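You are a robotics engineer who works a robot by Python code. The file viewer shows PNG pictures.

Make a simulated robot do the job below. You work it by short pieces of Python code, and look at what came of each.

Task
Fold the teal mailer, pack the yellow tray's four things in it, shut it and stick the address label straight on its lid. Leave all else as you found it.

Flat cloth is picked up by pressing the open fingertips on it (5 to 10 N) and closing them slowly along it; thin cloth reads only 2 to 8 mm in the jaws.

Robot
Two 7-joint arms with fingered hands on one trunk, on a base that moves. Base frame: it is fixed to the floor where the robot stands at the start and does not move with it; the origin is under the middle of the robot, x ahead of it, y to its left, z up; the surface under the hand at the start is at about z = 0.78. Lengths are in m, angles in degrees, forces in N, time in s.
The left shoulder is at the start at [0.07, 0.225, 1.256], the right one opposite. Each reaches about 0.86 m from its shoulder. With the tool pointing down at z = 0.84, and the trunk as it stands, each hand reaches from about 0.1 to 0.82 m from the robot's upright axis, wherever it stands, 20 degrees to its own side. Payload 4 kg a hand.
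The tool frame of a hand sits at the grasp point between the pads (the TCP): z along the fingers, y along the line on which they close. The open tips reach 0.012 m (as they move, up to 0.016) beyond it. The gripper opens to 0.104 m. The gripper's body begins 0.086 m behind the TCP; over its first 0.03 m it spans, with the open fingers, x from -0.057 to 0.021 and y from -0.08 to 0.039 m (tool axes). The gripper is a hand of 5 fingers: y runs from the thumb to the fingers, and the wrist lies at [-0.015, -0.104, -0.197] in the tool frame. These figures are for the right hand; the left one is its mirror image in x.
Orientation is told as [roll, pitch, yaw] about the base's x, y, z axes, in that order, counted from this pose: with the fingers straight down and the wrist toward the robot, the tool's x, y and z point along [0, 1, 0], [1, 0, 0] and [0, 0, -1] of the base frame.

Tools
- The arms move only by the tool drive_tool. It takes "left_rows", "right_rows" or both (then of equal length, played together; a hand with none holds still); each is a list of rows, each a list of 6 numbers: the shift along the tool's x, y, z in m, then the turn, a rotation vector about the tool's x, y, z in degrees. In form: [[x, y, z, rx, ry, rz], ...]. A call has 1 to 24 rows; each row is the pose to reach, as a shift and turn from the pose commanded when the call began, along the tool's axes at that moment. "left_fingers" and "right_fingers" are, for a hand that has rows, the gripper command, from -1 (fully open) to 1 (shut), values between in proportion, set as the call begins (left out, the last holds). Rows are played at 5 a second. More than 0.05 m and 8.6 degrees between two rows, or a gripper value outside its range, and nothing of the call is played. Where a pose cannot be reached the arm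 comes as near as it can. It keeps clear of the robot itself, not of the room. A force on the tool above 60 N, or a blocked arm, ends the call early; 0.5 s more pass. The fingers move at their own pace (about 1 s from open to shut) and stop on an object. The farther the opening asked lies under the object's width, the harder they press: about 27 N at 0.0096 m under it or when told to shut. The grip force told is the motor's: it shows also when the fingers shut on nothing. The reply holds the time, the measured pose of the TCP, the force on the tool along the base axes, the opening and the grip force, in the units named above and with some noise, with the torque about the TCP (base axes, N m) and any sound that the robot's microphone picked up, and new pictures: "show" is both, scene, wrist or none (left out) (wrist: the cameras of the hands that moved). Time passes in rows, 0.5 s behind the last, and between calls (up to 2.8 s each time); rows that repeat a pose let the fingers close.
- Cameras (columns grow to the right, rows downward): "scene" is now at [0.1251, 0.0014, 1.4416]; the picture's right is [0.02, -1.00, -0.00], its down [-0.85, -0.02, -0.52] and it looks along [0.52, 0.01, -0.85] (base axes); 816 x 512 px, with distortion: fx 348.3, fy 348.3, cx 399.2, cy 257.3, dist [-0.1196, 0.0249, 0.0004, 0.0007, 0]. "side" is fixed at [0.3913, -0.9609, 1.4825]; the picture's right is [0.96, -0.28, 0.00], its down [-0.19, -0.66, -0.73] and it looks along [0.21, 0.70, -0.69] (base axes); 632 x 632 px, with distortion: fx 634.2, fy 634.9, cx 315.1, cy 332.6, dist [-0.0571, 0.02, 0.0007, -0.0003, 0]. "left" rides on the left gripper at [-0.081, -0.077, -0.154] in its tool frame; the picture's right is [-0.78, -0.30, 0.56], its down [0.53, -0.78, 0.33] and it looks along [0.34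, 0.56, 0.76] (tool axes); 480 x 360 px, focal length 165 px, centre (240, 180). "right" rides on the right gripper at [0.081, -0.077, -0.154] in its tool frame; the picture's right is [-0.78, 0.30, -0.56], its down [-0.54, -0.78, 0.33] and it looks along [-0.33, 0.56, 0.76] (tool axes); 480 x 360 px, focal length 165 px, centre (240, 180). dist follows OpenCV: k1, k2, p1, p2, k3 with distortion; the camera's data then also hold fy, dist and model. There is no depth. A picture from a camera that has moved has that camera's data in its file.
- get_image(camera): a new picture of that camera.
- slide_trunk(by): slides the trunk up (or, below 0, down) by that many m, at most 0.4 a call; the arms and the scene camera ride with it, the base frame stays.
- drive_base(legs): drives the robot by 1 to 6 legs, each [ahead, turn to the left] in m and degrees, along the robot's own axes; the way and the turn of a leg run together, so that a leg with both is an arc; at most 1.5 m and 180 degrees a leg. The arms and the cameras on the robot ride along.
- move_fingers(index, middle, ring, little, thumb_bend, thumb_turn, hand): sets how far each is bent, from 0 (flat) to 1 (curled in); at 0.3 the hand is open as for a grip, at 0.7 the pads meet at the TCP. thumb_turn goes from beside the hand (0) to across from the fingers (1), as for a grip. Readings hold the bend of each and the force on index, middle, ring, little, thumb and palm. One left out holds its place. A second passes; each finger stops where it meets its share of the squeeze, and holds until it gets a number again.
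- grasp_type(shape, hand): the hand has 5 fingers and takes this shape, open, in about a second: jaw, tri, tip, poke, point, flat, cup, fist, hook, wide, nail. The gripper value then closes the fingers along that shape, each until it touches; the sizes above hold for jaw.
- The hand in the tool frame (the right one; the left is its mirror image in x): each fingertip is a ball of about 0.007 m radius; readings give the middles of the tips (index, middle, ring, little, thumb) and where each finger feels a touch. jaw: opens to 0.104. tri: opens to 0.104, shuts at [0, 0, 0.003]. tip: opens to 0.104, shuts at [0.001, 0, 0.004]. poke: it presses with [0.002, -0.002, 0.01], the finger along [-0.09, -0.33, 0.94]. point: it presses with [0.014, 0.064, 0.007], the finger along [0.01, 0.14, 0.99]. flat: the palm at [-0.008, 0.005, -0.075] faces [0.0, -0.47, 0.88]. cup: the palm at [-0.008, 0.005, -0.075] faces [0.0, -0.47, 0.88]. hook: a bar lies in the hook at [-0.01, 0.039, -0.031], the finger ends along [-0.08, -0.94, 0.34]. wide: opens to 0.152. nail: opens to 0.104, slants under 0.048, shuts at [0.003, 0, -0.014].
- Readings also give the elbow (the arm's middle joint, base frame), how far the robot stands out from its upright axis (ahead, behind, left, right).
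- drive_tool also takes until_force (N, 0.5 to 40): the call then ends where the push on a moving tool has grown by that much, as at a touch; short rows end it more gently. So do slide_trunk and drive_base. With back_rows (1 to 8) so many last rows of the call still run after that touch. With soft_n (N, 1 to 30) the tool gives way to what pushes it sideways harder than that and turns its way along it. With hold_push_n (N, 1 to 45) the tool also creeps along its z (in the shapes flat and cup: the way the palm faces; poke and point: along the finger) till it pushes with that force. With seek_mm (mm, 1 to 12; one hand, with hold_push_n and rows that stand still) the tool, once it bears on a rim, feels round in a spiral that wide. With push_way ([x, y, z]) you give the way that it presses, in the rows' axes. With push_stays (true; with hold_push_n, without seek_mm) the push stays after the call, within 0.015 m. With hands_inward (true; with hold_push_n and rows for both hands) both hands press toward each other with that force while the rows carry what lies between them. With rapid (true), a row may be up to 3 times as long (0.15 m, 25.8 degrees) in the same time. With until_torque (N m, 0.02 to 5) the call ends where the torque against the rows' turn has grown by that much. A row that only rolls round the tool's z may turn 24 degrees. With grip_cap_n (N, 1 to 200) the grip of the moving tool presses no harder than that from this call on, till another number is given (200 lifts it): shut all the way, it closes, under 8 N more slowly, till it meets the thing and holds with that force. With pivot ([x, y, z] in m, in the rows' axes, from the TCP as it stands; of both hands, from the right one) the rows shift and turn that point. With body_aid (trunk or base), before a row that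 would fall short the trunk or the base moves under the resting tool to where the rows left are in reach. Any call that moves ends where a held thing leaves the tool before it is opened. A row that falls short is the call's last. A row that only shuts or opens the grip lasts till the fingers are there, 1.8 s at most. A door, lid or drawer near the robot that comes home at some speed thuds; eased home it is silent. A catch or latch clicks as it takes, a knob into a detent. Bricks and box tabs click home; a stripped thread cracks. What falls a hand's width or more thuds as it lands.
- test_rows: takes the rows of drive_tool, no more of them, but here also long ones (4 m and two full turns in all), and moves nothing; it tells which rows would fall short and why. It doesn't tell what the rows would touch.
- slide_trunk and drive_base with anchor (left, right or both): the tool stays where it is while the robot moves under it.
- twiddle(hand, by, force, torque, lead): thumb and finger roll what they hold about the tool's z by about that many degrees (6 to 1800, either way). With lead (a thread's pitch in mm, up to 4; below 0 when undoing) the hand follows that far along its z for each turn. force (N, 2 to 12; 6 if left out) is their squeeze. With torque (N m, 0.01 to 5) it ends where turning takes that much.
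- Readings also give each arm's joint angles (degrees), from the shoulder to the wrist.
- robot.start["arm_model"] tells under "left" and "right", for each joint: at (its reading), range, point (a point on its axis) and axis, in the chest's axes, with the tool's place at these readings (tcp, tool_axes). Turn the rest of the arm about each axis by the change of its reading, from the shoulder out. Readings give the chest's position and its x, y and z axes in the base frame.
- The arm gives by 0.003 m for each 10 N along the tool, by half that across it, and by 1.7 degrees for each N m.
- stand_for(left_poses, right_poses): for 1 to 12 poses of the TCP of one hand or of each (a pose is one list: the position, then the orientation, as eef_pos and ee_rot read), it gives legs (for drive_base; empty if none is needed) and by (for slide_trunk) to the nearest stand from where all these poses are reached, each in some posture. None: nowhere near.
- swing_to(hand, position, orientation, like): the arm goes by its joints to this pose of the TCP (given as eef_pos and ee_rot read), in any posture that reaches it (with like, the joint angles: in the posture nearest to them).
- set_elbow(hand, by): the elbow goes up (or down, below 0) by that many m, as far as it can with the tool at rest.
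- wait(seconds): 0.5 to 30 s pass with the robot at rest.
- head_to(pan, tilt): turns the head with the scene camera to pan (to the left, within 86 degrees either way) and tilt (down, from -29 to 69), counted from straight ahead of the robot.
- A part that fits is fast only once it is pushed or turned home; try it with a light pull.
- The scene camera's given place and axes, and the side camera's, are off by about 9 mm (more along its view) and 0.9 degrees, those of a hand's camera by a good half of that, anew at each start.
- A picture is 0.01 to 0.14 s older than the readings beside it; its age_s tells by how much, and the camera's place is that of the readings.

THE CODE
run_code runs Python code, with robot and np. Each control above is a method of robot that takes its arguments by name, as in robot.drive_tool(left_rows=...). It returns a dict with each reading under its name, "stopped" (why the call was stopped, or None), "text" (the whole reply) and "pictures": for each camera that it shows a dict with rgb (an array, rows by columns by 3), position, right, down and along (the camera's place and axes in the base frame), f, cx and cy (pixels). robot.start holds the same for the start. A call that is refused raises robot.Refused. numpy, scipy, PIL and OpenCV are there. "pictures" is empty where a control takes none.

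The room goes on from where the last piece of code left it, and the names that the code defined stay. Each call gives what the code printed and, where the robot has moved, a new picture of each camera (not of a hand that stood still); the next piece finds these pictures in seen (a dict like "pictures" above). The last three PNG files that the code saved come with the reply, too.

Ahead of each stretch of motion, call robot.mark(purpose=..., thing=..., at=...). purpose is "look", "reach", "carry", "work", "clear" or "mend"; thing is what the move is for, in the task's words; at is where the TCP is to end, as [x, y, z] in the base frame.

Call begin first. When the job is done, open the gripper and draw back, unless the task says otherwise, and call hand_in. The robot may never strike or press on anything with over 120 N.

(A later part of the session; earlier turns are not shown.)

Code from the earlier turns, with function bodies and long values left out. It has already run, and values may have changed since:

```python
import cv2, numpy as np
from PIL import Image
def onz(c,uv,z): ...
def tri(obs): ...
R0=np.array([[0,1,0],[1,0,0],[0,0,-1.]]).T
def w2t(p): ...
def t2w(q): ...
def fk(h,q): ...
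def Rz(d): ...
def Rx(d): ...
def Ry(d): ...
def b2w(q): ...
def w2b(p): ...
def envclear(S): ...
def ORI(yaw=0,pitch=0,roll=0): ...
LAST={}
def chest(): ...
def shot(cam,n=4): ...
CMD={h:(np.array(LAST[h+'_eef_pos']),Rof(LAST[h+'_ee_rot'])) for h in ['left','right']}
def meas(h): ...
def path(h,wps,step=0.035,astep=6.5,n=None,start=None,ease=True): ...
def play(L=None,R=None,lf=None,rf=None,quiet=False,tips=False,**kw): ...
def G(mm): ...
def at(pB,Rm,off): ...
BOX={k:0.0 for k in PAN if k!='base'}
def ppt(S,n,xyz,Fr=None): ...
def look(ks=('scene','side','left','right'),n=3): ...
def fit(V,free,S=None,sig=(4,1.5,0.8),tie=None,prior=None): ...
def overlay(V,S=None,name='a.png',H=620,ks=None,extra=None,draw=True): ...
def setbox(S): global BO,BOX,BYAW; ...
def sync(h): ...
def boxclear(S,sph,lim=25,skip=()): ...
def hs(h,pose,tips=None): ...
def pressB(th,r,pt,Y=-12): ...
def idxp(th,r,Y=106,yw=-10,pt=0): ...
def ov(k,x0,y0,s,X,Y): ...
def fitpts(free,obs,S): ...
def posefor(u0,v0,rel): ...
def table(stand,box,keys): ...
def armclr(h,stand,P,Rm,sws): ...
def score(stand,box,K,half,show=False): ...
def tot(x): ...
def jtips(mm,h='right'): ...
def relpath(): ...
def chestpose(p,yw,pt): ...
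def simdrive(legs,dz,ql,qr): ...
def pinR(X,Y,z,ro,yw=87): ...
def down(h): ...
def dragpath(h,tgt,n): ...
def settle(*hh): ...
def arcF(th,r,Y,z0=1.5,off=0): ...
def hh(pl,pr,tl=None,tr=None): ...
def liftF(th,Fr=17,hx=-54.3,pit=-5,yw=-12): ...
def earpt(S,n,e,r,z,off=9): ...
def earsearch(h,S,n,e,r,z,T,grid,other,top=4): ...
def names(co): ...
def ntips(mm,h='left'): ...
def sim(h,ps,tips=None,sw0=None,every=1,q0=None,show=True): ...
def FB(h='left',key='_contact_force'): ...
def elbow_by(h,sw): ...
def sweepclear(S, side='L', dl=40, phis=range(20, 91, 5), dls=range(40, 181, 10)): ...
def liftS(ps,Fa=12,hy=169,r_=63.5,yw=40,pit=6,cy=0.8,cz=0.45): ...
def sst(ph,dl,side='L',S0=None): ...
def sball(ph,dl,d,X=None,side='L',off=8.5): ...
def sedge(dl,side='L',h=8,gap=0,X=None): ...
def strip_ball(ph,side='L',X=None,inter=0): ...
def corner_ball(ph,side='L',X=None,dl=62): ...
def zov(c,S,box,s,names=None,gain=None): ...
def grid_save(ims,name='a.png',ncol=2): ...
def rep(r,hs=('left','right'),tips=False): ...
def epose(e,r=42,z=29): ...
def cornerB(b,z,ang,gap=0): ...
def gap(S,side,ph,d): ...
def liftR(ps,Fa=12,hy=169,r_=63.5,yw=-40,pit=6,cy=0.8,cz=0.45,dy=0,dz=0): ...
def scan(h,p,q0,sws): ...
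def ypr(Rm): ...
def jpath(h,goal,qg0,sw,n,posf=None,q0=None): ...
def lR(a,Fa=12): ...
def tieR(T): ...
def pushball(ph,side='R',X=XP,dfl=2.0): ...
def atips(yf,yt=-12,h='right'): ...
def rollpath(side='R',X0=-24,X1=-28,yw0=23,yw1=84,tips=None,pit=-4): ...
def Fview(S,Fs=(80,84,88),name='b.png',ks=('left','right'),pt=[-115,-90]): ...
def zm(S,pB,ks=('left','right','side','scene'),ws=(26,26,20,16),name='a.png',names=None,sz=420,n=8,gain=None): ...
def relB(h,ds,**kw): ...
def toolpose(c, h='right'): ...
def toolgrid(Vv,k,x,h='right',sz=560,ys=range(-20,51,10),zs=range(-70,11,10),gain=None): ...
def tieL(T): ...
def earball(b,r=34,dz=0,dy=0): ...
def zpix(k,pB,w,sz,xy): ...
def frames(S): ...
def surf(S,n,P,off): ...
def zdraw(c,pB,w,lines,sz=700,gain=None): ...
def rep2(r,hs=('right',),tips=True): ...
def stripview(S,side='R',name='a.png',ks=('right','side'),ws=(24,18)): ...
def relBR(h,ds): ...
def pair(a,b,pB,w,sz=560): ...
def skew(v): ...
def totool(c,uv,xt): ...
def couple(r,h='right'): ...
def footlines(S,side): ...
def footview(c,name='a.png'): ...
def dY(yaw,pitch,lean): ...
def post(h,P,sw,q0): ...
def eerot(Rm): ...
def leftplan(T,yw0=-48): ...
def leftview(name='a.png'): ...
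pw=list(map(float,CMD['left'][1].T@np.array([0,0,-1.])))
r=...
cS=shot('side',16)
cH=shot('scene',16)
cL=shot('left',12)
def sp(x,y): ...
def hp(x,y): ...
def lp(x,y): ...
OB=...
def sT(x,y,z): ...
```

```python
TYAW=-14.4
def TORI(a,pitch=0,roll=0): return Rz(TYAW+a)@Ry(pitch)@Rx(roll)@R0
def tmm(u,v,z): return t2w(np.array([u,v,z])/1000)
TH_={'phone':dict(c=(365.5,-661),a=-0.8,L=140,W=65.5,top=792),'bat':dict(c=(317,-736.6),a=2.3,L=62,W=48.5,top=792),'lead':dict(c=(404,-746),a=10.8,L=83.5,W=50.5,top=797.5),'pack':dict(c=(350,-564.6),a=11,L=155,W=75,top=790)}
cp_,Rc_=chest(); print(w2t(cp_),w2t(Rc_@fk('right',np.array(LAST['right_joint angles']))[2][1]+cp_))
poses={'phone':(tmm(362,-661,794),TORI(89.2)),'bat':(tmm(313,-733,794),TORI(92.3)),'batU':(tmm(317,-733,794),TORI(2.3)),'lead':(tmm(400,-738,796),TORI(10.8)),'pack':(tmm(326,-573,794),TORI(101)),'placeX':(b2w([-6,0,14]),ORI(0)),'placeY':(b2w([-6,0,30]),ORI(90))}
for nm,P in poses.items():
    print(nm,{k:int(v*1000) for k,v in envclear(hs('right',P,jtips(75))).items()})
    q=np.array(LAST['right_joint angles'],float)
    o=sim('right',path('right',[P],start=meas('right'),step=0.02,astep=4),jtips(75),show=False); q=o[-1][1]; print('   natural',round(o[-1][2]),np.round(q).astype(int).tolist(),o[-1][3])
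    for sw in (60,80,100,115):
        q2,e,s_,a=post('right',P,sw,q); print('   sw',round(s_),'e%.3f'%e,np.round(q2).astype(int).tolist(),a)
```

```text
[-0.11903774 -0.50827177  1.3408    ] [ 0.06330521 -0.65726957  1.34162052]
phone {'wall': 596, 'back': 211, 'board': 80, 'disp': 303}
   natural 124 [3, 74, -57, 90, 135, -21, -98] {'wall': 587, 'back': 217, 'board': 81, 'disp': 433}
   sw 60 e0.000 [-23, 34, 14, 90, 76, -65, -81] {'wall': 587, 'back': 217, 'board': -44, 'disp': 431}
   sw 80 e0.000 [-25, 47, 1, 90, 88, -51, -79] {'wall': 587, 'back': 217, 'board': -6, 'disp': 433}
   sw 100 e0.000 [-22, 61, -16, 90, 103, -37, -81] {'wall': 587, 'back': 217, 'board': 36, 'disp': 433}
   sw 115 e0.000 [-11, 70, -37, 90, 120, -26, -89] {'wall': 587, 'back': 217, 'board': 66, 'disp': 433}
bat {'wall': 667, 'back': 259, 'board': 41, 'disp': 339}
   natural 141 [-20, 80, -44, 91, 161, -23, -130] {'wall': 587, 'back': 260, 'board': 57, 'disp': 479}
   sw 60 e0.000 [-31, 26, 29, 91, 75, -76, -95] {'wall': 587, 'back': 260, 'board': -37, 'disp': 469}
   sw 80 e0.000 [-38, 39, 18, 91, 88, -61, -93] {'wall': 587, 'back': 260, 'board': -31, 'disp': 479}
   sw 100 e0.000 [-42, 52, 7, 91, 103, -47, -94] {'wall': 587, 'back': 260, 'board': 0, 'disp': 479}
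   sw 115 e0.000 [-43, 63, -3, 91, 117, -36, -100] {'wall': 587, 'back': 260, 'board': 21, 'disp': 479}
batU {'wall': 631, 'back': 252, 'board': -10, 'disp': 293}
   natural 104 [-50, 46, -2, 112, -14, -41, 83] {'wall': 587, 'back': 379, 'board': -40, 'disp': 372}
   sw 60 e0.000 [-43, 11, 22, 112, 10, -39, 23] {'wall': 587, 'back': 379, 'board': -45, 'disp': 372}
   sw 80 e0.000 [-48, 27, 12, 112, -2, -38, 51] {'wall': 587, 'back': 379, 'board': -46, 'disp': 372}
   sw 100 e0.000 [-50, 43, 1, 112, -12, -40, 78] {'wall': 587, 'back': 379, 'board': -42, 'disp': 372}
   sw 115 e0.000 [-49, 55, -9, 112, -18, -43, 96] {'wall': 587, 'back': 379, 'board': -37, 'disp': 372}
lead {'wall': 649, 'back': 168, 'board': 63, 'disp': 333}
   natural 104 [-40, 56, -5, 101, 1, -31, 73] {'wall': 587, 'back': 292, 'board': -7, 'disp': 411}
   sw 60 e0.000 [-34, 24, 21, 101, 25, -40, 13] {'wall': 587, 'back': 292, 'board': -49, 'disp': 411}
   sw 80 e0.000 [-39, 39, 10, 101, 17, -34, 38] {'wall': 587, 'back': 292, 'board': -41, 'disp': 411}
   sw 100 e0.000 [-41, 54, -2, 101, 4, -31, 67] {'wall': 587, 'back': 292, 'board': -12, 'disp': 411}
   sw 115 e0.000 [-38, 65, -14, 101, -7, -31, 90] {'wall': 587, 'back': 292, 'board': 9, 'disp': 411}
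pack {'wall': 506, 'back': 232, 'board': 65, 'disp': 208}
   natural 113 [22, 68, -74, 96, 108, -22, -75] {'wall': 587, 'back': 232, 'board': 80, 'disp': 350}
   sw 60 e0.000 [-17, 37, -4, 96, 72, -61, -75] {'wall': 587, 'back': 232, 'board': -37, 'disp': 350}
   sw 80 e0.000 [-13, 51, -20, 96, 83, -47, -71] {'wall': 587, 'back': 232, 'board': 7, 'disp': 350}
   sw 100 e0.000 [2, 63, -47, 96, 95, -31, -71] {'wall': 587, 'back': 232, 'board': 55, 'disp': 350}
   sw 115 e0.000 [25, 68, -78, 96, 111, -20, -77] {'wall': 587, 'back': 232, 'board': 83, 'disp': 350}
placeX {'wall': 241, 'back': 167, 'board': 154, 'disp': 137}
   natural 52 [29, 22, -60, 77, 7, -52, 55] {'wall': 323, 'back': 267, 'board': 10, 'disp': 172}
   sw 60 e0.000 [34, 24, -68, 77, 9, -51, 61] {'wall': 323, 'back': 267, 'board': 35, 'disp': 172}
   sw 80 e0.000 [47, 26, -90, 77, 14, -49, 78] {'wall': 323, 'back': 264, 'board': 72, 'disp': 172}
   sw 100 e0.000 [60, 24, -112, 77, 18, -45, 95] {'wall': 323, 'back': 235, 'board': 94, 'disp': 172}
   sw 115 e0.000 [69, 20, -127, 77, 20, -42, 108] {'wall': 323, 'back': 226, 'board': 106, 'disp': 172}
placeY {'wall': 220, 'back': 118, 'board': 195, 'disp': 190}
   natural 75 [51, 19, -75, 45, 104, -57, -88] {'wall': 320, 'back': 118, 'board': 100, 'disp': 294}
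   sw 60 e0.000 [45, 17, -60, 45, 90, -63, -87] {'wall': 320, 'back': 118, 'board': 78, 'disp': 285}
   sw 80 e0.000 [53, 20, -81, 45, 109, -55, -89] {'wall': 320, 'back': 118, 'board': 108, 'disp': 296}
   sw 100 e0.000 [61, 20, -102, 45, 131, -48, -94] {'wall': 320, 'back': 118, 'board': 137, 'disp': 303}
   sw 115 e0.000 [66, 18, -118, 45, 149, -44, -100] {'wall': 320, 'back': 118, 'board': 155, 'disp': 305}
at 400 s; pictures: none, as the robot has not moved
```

```python
cp0,Rc_=chest()
poses={'phone':(tmm(362,-661,794),TORI(89.2)),'bat':(tmm(313,-733,794),TORI(92.3)),'lead':(tmm(400,-738,796),TORI(10.8)),'lead180':(tmm(400,-742,796),TORI(190.8)),'pack':(tmm(326,-573,794),TORI(101)),'placeX':(b2w([-6,0,14]),ORI(0)),'placeY':(b2w([-6,0,30]),ORI(90))}
seed={'phone':[3,74,-57,90,135,-21,-98],'bat':[-20,80,-44,91,161,-23,-130],'lead':[-40,56,-5,101,1,-31,73],'lead180':[-20,60,-44,60,20,60,-80],'pack':[22,68,-74,96,108,-22,-75],'placeX':[47,26,-90,77,14,-49,78],'placeY':[53,20,-81,45,109,-55,-89]}
for dz in (0.09,):
  cp_=cp0+[0,0,dz]
  for nm,P in poses.items():
    print(nm); q=seed[nm]
    for sw in (60,80,100,115,130):
        q2,e,s_,a=post('right',P,sw,q); print('   sw',round(s_),'e%.3f'%e,np.round(q2).astype(int).tolist(),'board',a['board'],'back',a['back'])
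cp_=cp0
```

```text
phone
   sw 60 e0.000 [-14, 31, 6, 69, 79, -58, -96] board 0 back 217
   sw 80 e0.000 [-14, 41, -11, 69, 95, -47, -95] board 26 back 217
   sw 100 e0.000 [-8, 52, -32, 69, 114, -35, -99] board 53 back 217
   sw 115 e0.000 [2, 58, -52, 69, 135, -28, -109] board 75 back 217
   sw 130 e0.000 [16, 61, -78, 69, 162, -23, -126] board 91 back 217
bat
   sw 60 e0.000 [-23, 25, 22, 70, 76, -68, -108] board -21 back 260
   sw 80 e0.000 [-26, 36, 7, 70, 91, -56, -107] board -4 back 260
   sw 100 e0.000 [-25, 47, -10, 70, 109, -45, -109] board 15 back 260
   sw 115 e0.000 [-21, 55, -25, 70, 126, -37, -116] board 31 back 260
   sw 130 e0.000 [-12, 62, -46, 70, 148, -31, -127] board 47 back 260
lead
   sw 60 e0.000 [-26, 23, 14, 81, 25, -26, 8] board -38 back 292
   sw 80 e0.000 [-28, 35, 0, 81, 10, -22, 40] board -20 back 292
   sw 100 e0.000 [-26, 47, -18, 81, -10, -22, 77] board 0 back 292
   sw 115 e0.000 [-19, 56, -34, 81, -21, -24, 102] board 18 back 292
   sw 130 e0.000 [-5, 63, -58, 81, -29, -29, 122] board 30 back 292
lead180
   sw 60 e0.000 [18, 34, -19, 36, -131, 93, 2] board 86 back 93
   sw 80 e0.000 [22, 40, -41, 36, -112, 88, 5] board 107 back 93
   sw 100 e0.000 [29, 43, -64, 36, -94, 82, 7] board 130 back 93
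   sw 115 e0.000 [35, 44, -82, 36, -79, 77, 6] board 145 back 93
   sw 130 e0.000 [41, 44, -101, 36, -65, 72, 5] board 159 back 93
pack
   sw 60 e0.000 [-10, 32, -11, 75, 76, -54, -90] board 2 back 232
   sw 80 e0.000 [-4, 43, -31, 75, 90, -41, -88] board 33 back 232
   sw 100 e0.000 [7, 52, -56, 75, 109, -29, -91] board 64 back 232
   sw 115 e0.000 [21, 55, -79, 75, 131, -21, -102] board 83 back 232
   sw 130 e0.014 [37, 55, -104, 75, 164, -16, -128] board 97 back 232
placeX
   sw 60 e0.000 [32, 15, -71, 53, 2, -35, 66] board 43 back 267
   sw 80 e0.000 [41, 16, -91, 53, 7, -35, 82] board 65 back 267
   sw 100 e0.000 [50, 14, -112, 53, 11, -33, 98] board 84 back 267
   sw 115 e0.000 [56, 11, -126, 53, 14, -32, 111] board 97 back 267
   sw 130 e0.000 [60, 7, -141, 53, 16, -30, 124] board 106 back 267
placeY
   sw -91 e0.175 [44, -4, -94, 2, 136, -68, -116] board 80 back 190
   sw -73 e0.167 [44, -1, -110, 2, 149, -66, -115] board 77 back 172
   sw 140 e0.317 [48, 2, -142, 12, 164, -62, -117] board 92 back 167
   sw 145 e0.337 [48, 1, -147, 11, 164, -65, -120] board 91 back 169
   sw -42 e0.209 [45, -4, -142, 2, 164, -70, -123] board 73 back 185
at 400 s; pictures: none, as the robot has not moved
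```

```python
robot.mark(purpose='clear',thing='teal mailer: left wall',at=list(map(float,b2w([-15,108,112]))))
CMD['left']=meas('left')
r=robot.drive_tool(left_rows=relBR('left',[(2,0,12,0,0,0),(4,1,30,0,0,0),(5,2,55,0,0,2),(7,4,82,0,0,5),(10,8,105,0,0,9)]),left_fingers=G(50)); rep2(r,('left','right'))
sync('left')
V=look()
S=fit(V,['x','y','yaw','B','lid','oL','fL','fR'],dict(BOX,oL=90,sL=90,iL=90,eFL=90,eBL=90,sR=90,iR=90),sig=(2,1.2,0.8))
overlay(V,S); Fview(S,(82,86,90),'b.png',('left','right'),[-115,60])
```

```text
t 401.6 stopped None
  left B [-15.8 109.4 113.8] rot [0.1, -8.1, -39.4] FB [ 0.08 -0.58  0.5 ] w 0.0494 ff [0.1, 0.0, 0.0, 0.1, 0.0, 0.0] q [23.3, 13.3, -35.6, 85.8, 44.6, -57.1, -29.8] sw 29 ('wall', 98)
    tips B [[-6.1, 78.0, 114.3], [9.8, 85.8, 114.6], [22.6, 94.5, 117.9], [36.1, 101.0, 130.5], [-29.9, 138.1, 106.9]]
  right B [ -9.2 -47.7  15.4] rot [-0.5, -0.8, 91.2] FB [ 3.24  4.7  19.1 ] w 0.0517 ff [0.0, 17.0, 0.0, 0.1, 3.2, 0.1] q [45.4, 30.6, -74.8, 58.5, 100.4, -40.3, -68.1] sw 79 ('board', 98)
    touch [None, [-0.0078, 0.0413, 0.0135], None, None, [0.0, -0.0348, 0.012]]
    tips B [[-1.7, -13.0, 11.9], [16.2, -13.1, 11.1], [9.0, -67.0, 78.5], [20.0, -70.6, 83.2], [-18.4, -78.7, 12.2]]
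  EXTRA ["left joints allow a turn about the tool's z of: [140.0, -50.0]"]
    bend [0.51, 0.51, 0.52, 0.52, 0.52, 1.0] touch B []
    bend [0.49, 0.44, 1.0, 1.0, 0.5, 1.0] touch B [None, [13.8, -12.3, 2.5], None, None, [-22.2, -79.8, 2.9]]
fit {'x': 745.1, 'y': -127.2, 'yaw': 23.2, 'B': 87.9, 'lid': -24.8, 'oL': 91.3, 'fL': -5.4, 'fR': -3.1} sd [0.1 0.1 0.1 0.1 0.1 0.7 0.6 1.2] rms 0.056
at 402 s; pictures: scene, left, side, a.png, b.png
```

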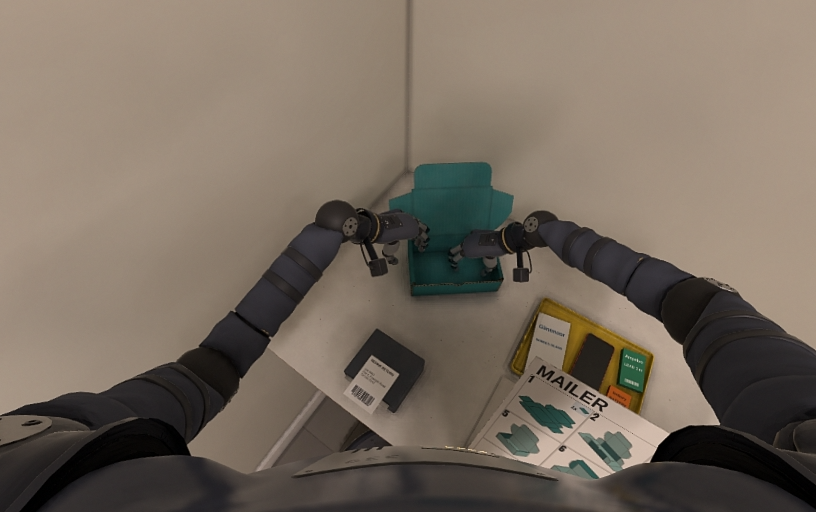

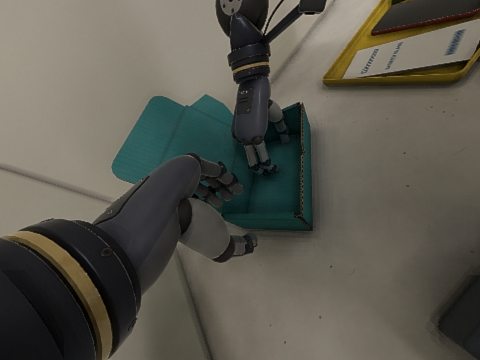

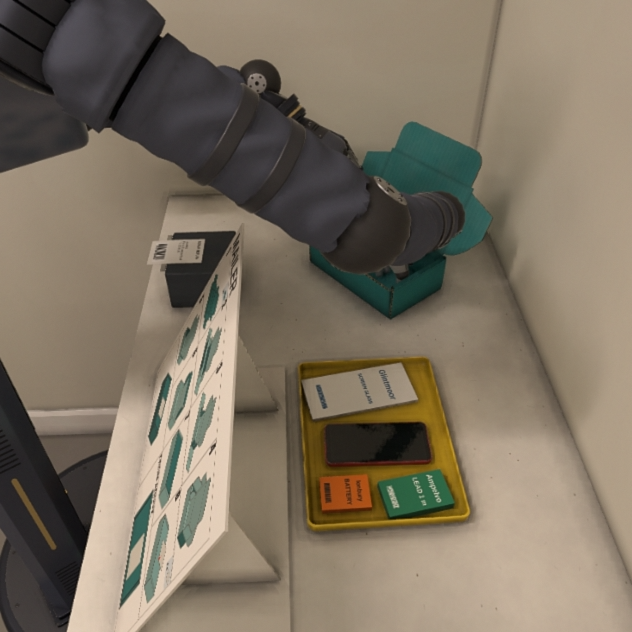

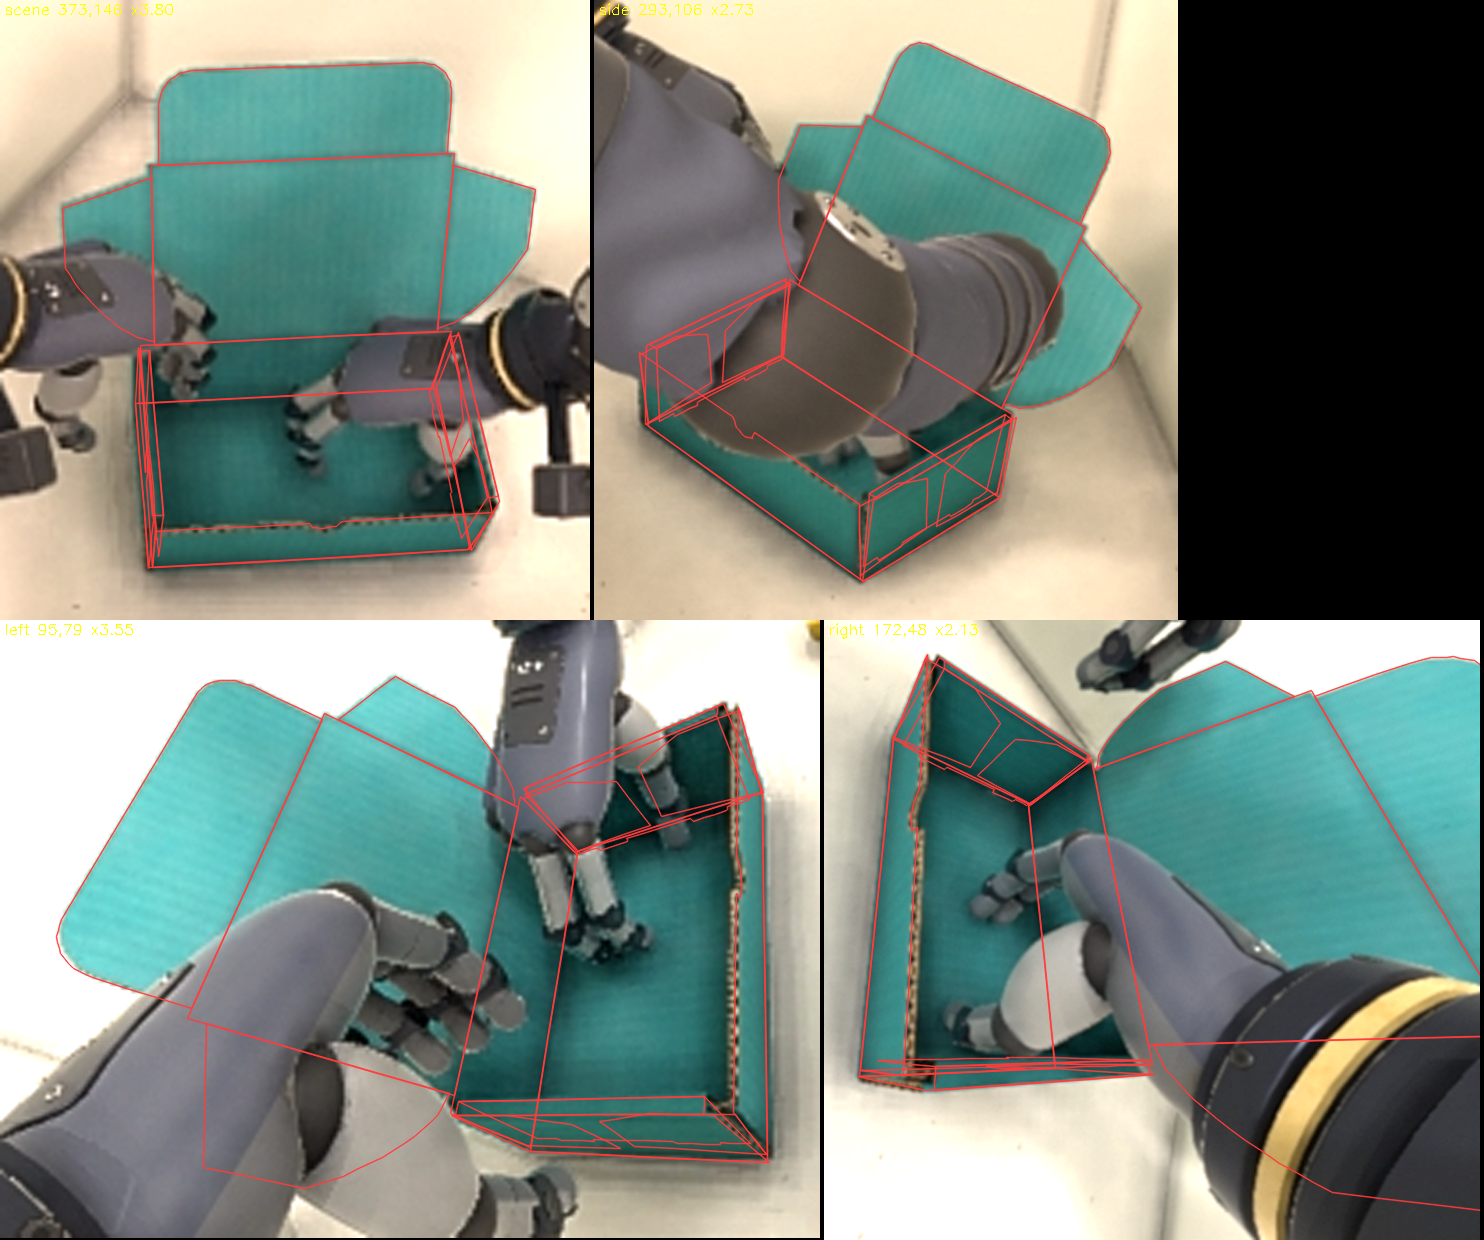

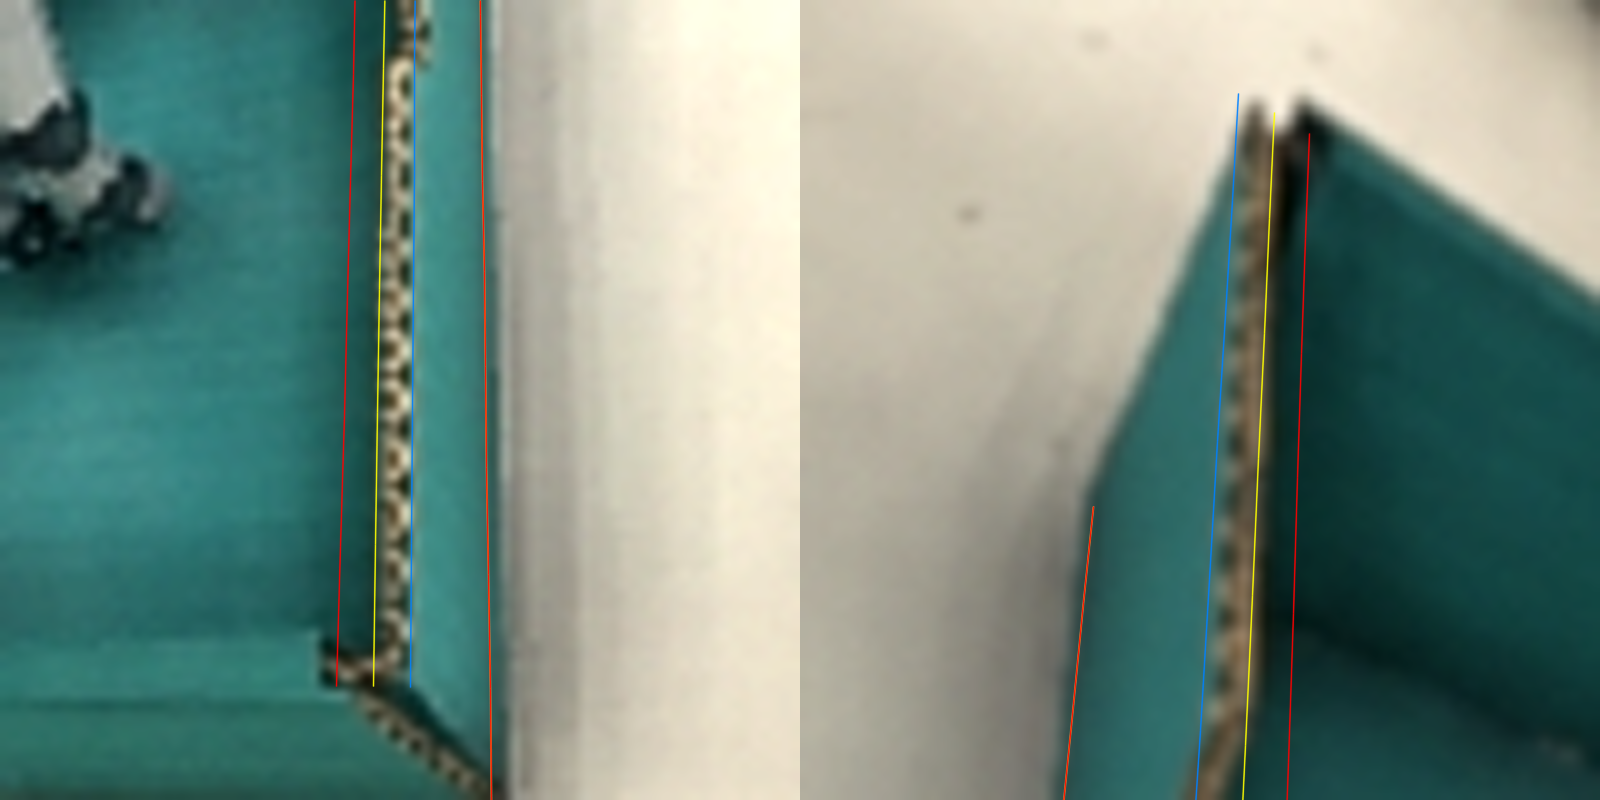

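```python
setbox(dict(S,F=84))
def lidS(psi,S0=None,**kw):
    S0=S0 or BOX; return dict(S0,lid=(90-S0['B'])-psi,**kw)
def fball(psi,f,e,l=72,side='L',off=8.5):
    sg=1 if side=='L' else -1
    return w2b(ppt(lidS(psi,**{'f'+side:f}),'f'+side,[124.5+l,sg*(91+e),-off])[0])
T50=np.array(LAST['left_fingertips']); I50=T50[0]; print(np.round(T50*1000,1).tolist())
def flapplan(side,T,yaws=(5,22),pit=(2,-6),roll=(4,14),fmax=138):
    sg=1 if side=='L' else -1; out=[]
    for f,psi in ((-5,27),(5,23),(18,19),(33,16),(50,14),(67,14),(84,15),(100,17),(115,20),(128,23),(fmax,26)):
        a=(f+5)/(fmax+5); e=44-13*a
        out.append((f,psi,at(fball(psi,f,e,72,side),ORI(sg*np.interp(a,[0,1],yaws),np.interp(a,[0,1],pit),-sg*np.interp(a,[0,.6],roll)),T[0])))
    return out
FP=flapplan('L',T50)
for f,psi,p in FP: print(f,np.round(w2b(p[0]+p[1]@I50)),boxclear(lidS(psi,fL=f),hs('left',p,T50),lim=10),hh(p,meas('right'),T50)[0])
Q0_=FP[0][2][1]; b0=fball(27,-5,44,72,'L',off=17)
W=[at([45,120,160],ORI(-40,-8,0),I50),at([105,150,178],ORI(-12,-3,-3),I50),at(b0+[16,4,30],Q0_,I50),at(b0,Q0_,I50)]
LA=path('left',W,step=0.035,astep=7.5)
for p in LA: print(np.round(w2b(p[0]+p[1]@I50)),boxclear(BOX,hs('left',p,T50),lim=14))
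o=sim('left',LA+[p for _,_,p in FP],T50,every=2)
```

```text
[[-5.7, 32.1, 4.1], [12.0, 32.5, 3.8], [27.4, 31.1, 0.3], [42.4, 33.2, -12.1], [0.6, -32.6, 2.3]]
-5 [107. 134. 123.] {'fL': (-2, 'idx')} 139
5 [ 96. 135. 129.] {'fL': (-1, 'idx')} 139
18 [ 83. 133. 134.] {'fL': (0, 'idx')} 135
33 [ 69. 130. 138.] {'fL': (1, 'idxtip')} 128
50 [ 58. 123. 140.] {'fL': (1, 'idxtip')} 119
67 [ 51. 113. 142.] {'fL': (1, 'idxtip')} 108
84 [ 49. 103. 143.] {'fL': (1, 'idxtip')} 96
100 [ 51.  93. 144.] {'fL': (1, 'idxtip')} 85
115 [ 57.  85. 144.] {'fL': (0, 'idxtip')} 75
128 [ 64.  78. 143.] {'fL': (0, 'idxtip')} 68
138 [ 71.  74. 141.] {'fL': (0, 'idxtip')} 64
[  5.  89. 126.] {}
[ 16.  99. 138.] {}
[ 29. 108. 149.] {}
[ 42. 118. 158.] {}
[ 56. 127. 165.] {}
[ 72. 137. 171.] {}
[ 87. 146. 176.] {}
[101. 150. 178.] {}
[112. 148. 176.] {}
[124. 143. 167.] {}
[131. 138. 155.] {'fL': (13, 'idxtip')}
[128. 136. 141.] {'fL': (10, 'idxtip')}
[115. 133. 119.] {'fL': (5, 'idx')}
   0 [ -8. 119. 126.] e0.000 q [23, 14, -34, 88, 41, -58, -24] sw27 arm ('wall', 95) hand ('wall', 95)
   2 [ 11. 136. 149.] e0.000 q [22, 13, -31, 92, 32, -61, -13] sw25 arm ('wall', 93) hand ('wall', 93)
   4 [ 33. 150. 165.] e0.000 q [23, 10, -28, 93, 21, -64, -1] sw21 arm ('wall', 93) hand ('wall', 85)
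   6 [ 59. 163. 177.] e0.000 q [25, 6, -25, 90, 11, -69, 10] sw16 arm ('wall', 91) hand ('wall', 55)
   8 [ 81. 159. 178.] e0.000 q [29, 0, -23, 84, 1, -73, 22] sw11 arm ('wall', 100) hand ('wall', 42)
   10 [ 99. 143. 159.] e0.000 q [33, -6, -23, 73, -8, -73, 33] sw7 arm ('wall', 114) hand ('wall', 42)
   12 [ 83. 137. 124.] e0.000 q [29, -7, -23, 71, -11, -70, 37] sw6 arm ('wall', 131) hand ('wall', 56)
   14 [ 64. 137. 133.] e0.000 q [26, -6, -24, 78, -12, -72, 38] sw5 arm ('wall', 142) hand ('wall', 67)
   16 [ 37. 130. 141.] e0.000 q [20, -7, -24, 86, -15, -74, 42] sw2 arm ('disp', 147) hand ('wall', 89)
   18 [ 18. 112. 143.] e0.000 q [15, -9, -26, 90, -20, -72, 48] sw-1 arm ('disp', 143) hand ('wall', 115)
   20 [ 18.  90. 144.] e0.000 q [15, -12, -27, 88, -27, -70, 55] sw-3 arm ('disp', 143) hand ('wall', 134)
   22 [ 32.  73. 142.] e0.000 q [17, -15, -28, 82, -33, -69, 61] sw-5 arm ('disp', 147) hand ('wall', 142)
   23 [ 39.  68. 140.] e0.000 q [18, -16, -28, 79, -35, -68, 63] sw-5 arm ('disp', 149) hand ('wall', 143)
at 402 s; pictures: none, as the robot has not moved
```

```python
robot.mark(purpose='reach',thing='teal mailer: left lid flap',at=list(map(float,LA[-1][0])))
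r=play(L=LA,quiet=True); rep2(r,('left',))
robot.mark(purpose='work',thing='teal mailer: left lid flap',at=list(map(float,FP[-1][2][0])))
r=play(L=[p for _,_,p in FP],quiet=True); rep2(r,('left',))
V=look()
S=fit(V,['x','y','yaw','lid'],dict(BOX,fL=135),sig=(3,1.5,0.8))
overlay(V,S)
```

```text
t 404.6 stopped None
  left B [ 84.4 138.1 122.3] rot [-3.9, 1.9, 28.0] FB [ 0.04 -0.67  0.4 ] w 0.0501 ff [0.0, 0.1, 0.0, 0.0, 0.0, 0.0] q [35.2, 2.8, -39.5, 70.4, 0.7, -70.0, 48.9] sw 26 ('wall', 115)
    tips B [[116.7, 134.8, 117.5], [115.6, 152.5, 116.6], [113.8, 167.3, 119.6], [116.6, 185.1, 130.4], [51.8, 135.8, 121.0]]
  EXTRA ["left joints allow a turn about the tool's z of: [100.0, -50.0]"]
    bend [0.51, 0.51, 0.51, 0.51, 0.5, 1.0] touch B []
t 407.2 stopped None
  left B [ 42.3  68.2 140.5] rot [-14.2, -6.3, 45.1] FB [-0.49  1.41  1.6 ] w 0.0496 ff [1.7, 0.0, 0.0, 0.0, 0.1, 0.0] q [30.1, -1.5, -49.8, 78.2, -17.3, -75.9, 81.5] sw 25 ('wall', 152)
    touch [[-0.0097, 0.0321, 0.0113], None, None, None, None]
    tips B [[74.4, 73.7, 141.2], [69.0, 90.5, 137.5], [62.6, 104.3, 137.7], [58.3, 123.3, 145.7], [12.5, 56.3, 134.6]]
  EXTRA ["left joints allow a turn about the tool's z of: [80.0, -20.0]"]
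    bend [0.52, 0.51, 0.51, 0.51, 0.5, 1.0] touch B [[77.3, 69.2, 135.5], None, None, None, None]
fit {'x': 745.5, 'y': -127.5, 'yaw': 23.2, 'lid': -27.6} sd [0.1 0.1 0.1 0.1] rms 0.061
at 407 s; pictures: scene, left, side, a.png
```

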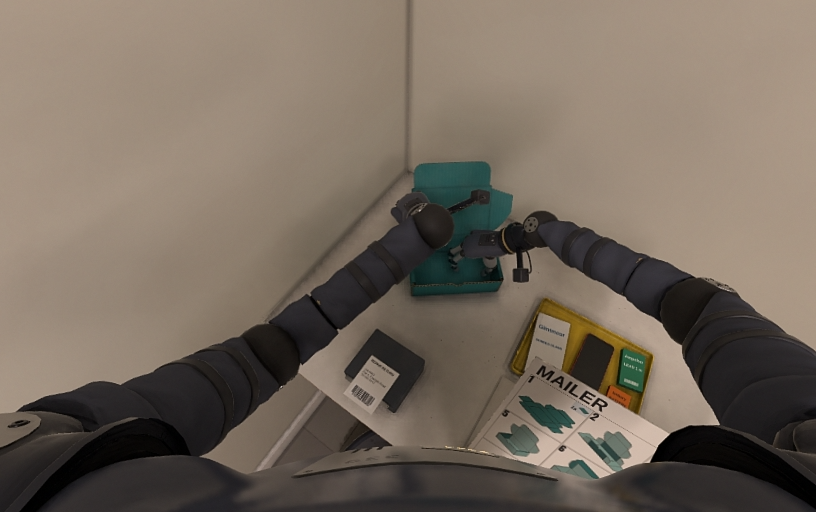

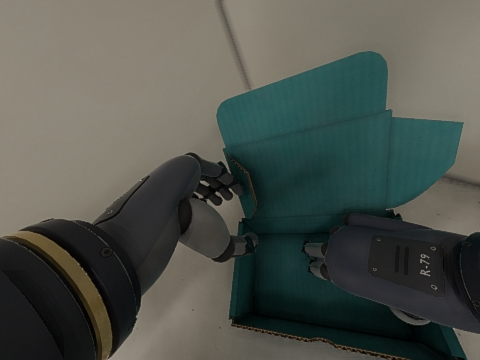

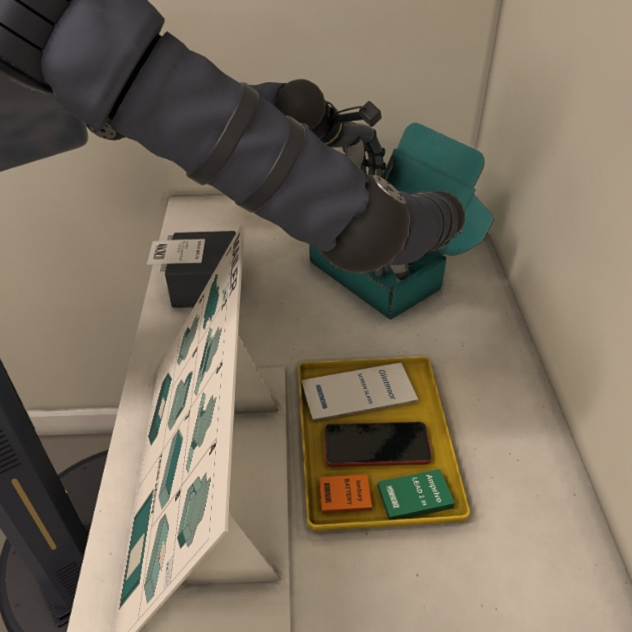

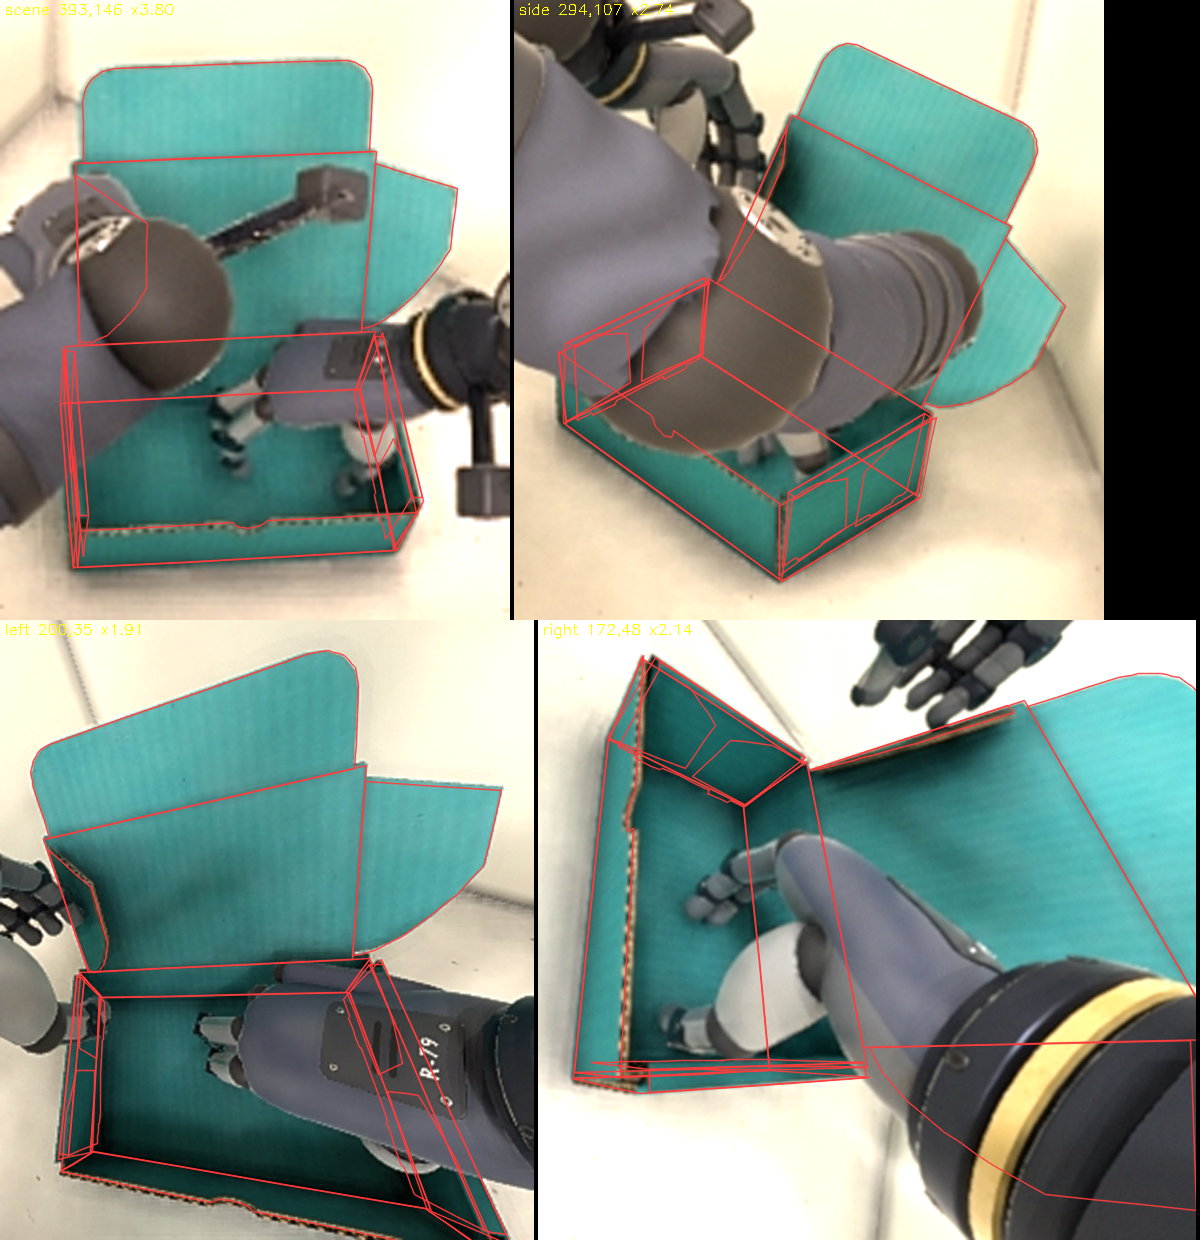

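```python
import linecache
print({k:v for k,v in LAST.items() if k not in ('pictures',)})
ims=[]
for k in ('scene','side','left','right'):
    c=shot(k,4); globals()['c_'+k]=c
a=cv2.resize(c_scene['rgb'],None,fx=1.5,fy=1.5,interpolation=cv2.INTER_CUBIC)
Image.fromarray(a).save('a.png')
Image.fromarray(cv2.resize(c_side['rgb'],None,fx=1.6,fy=1.6,interpolation=cv2.INTER_CUBIC)).save('b.png')
Image.fromarray(np.hstack([zov(c_left,None,(0,0,480,360),1.7),zov(c_right,None,(0,0,480,360),1.7)])).save('c.png')
```

```text
{'stopped': None, 'time': 407.2, 'left_eef_pos': [0.7571, -0.0478, 0.9205], 'left_ee_rot': [-14.2, -6.3, 45.1], 'left_contact_force': [-1.0, 1.1, 1.6], 'left_moment': [0.05, -0.02, 0.04], 'left_grip_width': 0.0496, 'left_finger_force': 0.0, 'left_shape': 'jaw', 'left_bend': [0.52, 0.51, 0.51, 0.51, 0.5, 1.0], 'left_finger forces': [1.7, 0.0, 0.0, 0.0, 0.1, 0.0], 'left_fingertips': [[-0.006, 0.0317, 0.0044], [0.012, 0.0325, 0.0038], [0.0267, 0.0318, -0.0002], [0.0434, 0.0357, -0.0123], [0.0006, -0.0326, 0.0023]], 'left_joint angles': [30.1, -1.5, -49.8, 78.2, -17.3, -75.9, 81.5], 'left_elbow': [0.3573, 0.0608, 1.0615], 'right_eef_pos': [0.7555, -0.1736, 0.7953], 'right_ee_rot': [-0.6, -0.8, 91.3], 'right_contact_force': [2.1, 4.9, 20.2], 'right_moment': [0.66, -0.11, -0.11], 'right_grip_width': 0.0517, 'right_finger_force': 10.1, 'right_shape': 'fingers', 'right_bend': [0.49, 0.44, 1.0, 1.0, 0.5, 1.0], 'right_finger forces': [0.1, 17.3, 0.0, 0.1, 2.5, 0.0], 'right_fingertips': [[0.0062, 0.0349, 0.0039], [-0.0103, 0.0416, 0.005], [-0.0247, -0.0101, -0.063], [-0.0363, -0.0092, -0.0676], [-0.0032, -0.0322, 0.0028]], 'right_joint angles': [45.4, 30.4, -74.8, 58.1, 100.5, -40.3, -68.5], 'right_elbow': [0.5783, -0.4753, 1.1412], 'trunk travel left (down, up)': [-0.836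, 0.104], 'robot x, y, heading': [0.1902, -0.2123, 19.2], 'stands out': [0.642, 0.27, 0.308, 0.447], 'chest position': [0.1869, -0.2107, 1.3415], 'chest axes': [[0.9449, 0.3274, 0.002], [-0.3274, 0.9449, -0.0014], [-0.0023, 0.0007, 1.0]], 'head pan, tilt': [1.1, 58.6], 'arm_model': {'left': {'at': [29.36, 1.98, -22.54, 122.94, -1.26, -115.17, 22.07], 'range': [[-66.0, 170.0], [-23.0, 147.0], [-147.0, 147.0], [2.0, 144.0], [-164.0, 164.0], [-115.0, 115.0], [-172.0, 172.0]], 'point': [[0.0698, 0.1551, 0.0001], [0.0698, 0.2251, 0.0001], [0.1183, 0.2285, -0.0862], [0.2478, 0.2288, -0.2785], [0.3059, 0.1915, -0.2046], [0.3933, 0.1198, -0.0267], [0.4264, 0.1198, -0.0706]], 'axis': [[0.0, -1.0, 0.0001], [0.8715, 0.0001, 0.4904], [-0.4901, -0.0344, 0.871], [-0.3184, -0.9231, -0.2156], [-0.4145, 0.3402, -0.8441], [-0.2995, -0.9268, -0.2264], [-0.6015, -0.0008, 0.7989]], 'slides': [False, False, False, False, False, False, False], 'tcp': [0.4977, 0.1049, -0.224], 'tool_axes': [[-0.0007, 1.0, 0.0004], [1.0, 0.0007, -0.0004], [-0.0004, 0.0004, -1.0]]}, 'right': {'at': [73.5, 63.75, -84.93, 137.39, 41.93, -79.16, 77.44], 'range': [[-66.0, 170.0], [-23.0, 147.0], [-147.0, 147.0], [2.0, 144.0], [-164.0, 164.0], [-115.0, 115.0], [-172.0, 172.0]], 'point': [[0.0698, -0.1549, 0.0001], [0.0698, -0.2249, 0.0001], [0.1118, -0.3137, -0.0123], [0.2274, -0.512, -0.0447], [0.2744, -0.4226, -0.0511], [0.3344, -0.2206, -0.0557], [0.3675, -0.2207, -0.0996]], 'axis': [[0.0, -1.0, 0.0001], [-0.2839, -0.0001, -0.9588], [0.4241, -0.8969, -0.1255], [0.2068, -0.039, 0.9776], [0.2848, 0.9583, -0.022], [0.7793, -0.2181, 0.5874], [0.6018, -0.001, -0.7987]], 'slides': [False, False, False, False, False, False, False], 'tcp': [0.4388, -0.2058, -0.2529], 'tool_axes': [[0.0011, 1.0, -0.0004], [1.0, -0.0011, -0.0001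], [-0.0001, -0.0004, -1.0]]}}, "left joints allow a turn about the tool's z of": [80.0, -20.0], "right joints allow a turn about the tool's z of": [10.0, -40.0], 'right hand out of reach, approached as far as the arm can': 'row 1', 'right_touch': [None, [-0.0082, 0.0408, 0.0131], None, None, [-0.0002, -0.0349, 0.0109]], 'stopped in row 5 (right hand)': 'the held thing left the tool; the commanded pose is now the measured one', 'left_mean force': [0.36, 4.03, 40.96], 'right_mean force': [3.38, 5.09, 19.91], 'right_still pressing with': 20, 'left_touch': [[-0.0097, 0.0321, 0.0113], None, None, None, None], 'stopped in row 6 (left hand)': "the force on the tool changed by as much as was asked; the commanded pose now lies on the row's line, as far along as the tool got", 'stopped in row 9 (left hand)': "the force on the tool changed by as much as was asked; the commanded pose now lies on the row's line, as far along as the tool got", 'stopped in row 7 (left hand)': "the force on the tool changed by as much as was asked; the commanded pose now lies on the row's line, as far along as the tool got", 'left hand out of reach, approached as far as the arm can': 'row 1', 'stopped in row 5 (left hand)': "the force on the tool changed by as much as was asked; the commanded pose now lies on the row's line, as far along as the tool got", 'left_still pressing with': 42, 'stopped in row 4 (right hand)': "the force on the tool changed by as much as was asked; the commanded pose now lies on the row's line, as far along as the tool got", 'stopped in row 4 (left hand)': "the force on the tool changed by as much as was asked; the commanded pose now lies on the row's line, as far along as the tool got", 'stopped in row 8 (left hand)': "the force on the tool changed by as much as was asked; the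 commanded pose now lies on the row's line, as far along as the tool got", 'the left forearm leant on something, up to 19 N': '', 'the left forearm leant on something, up to 12 N': '', 'stopped in row 6 (right hand)': "the force on the tool changed by as much as was asked; the commanded pose now lies on the row's line, as far along as the tool got", 'heard': 'click, click'}
at 407 s; pictures: a.png, b.png, c.png
```

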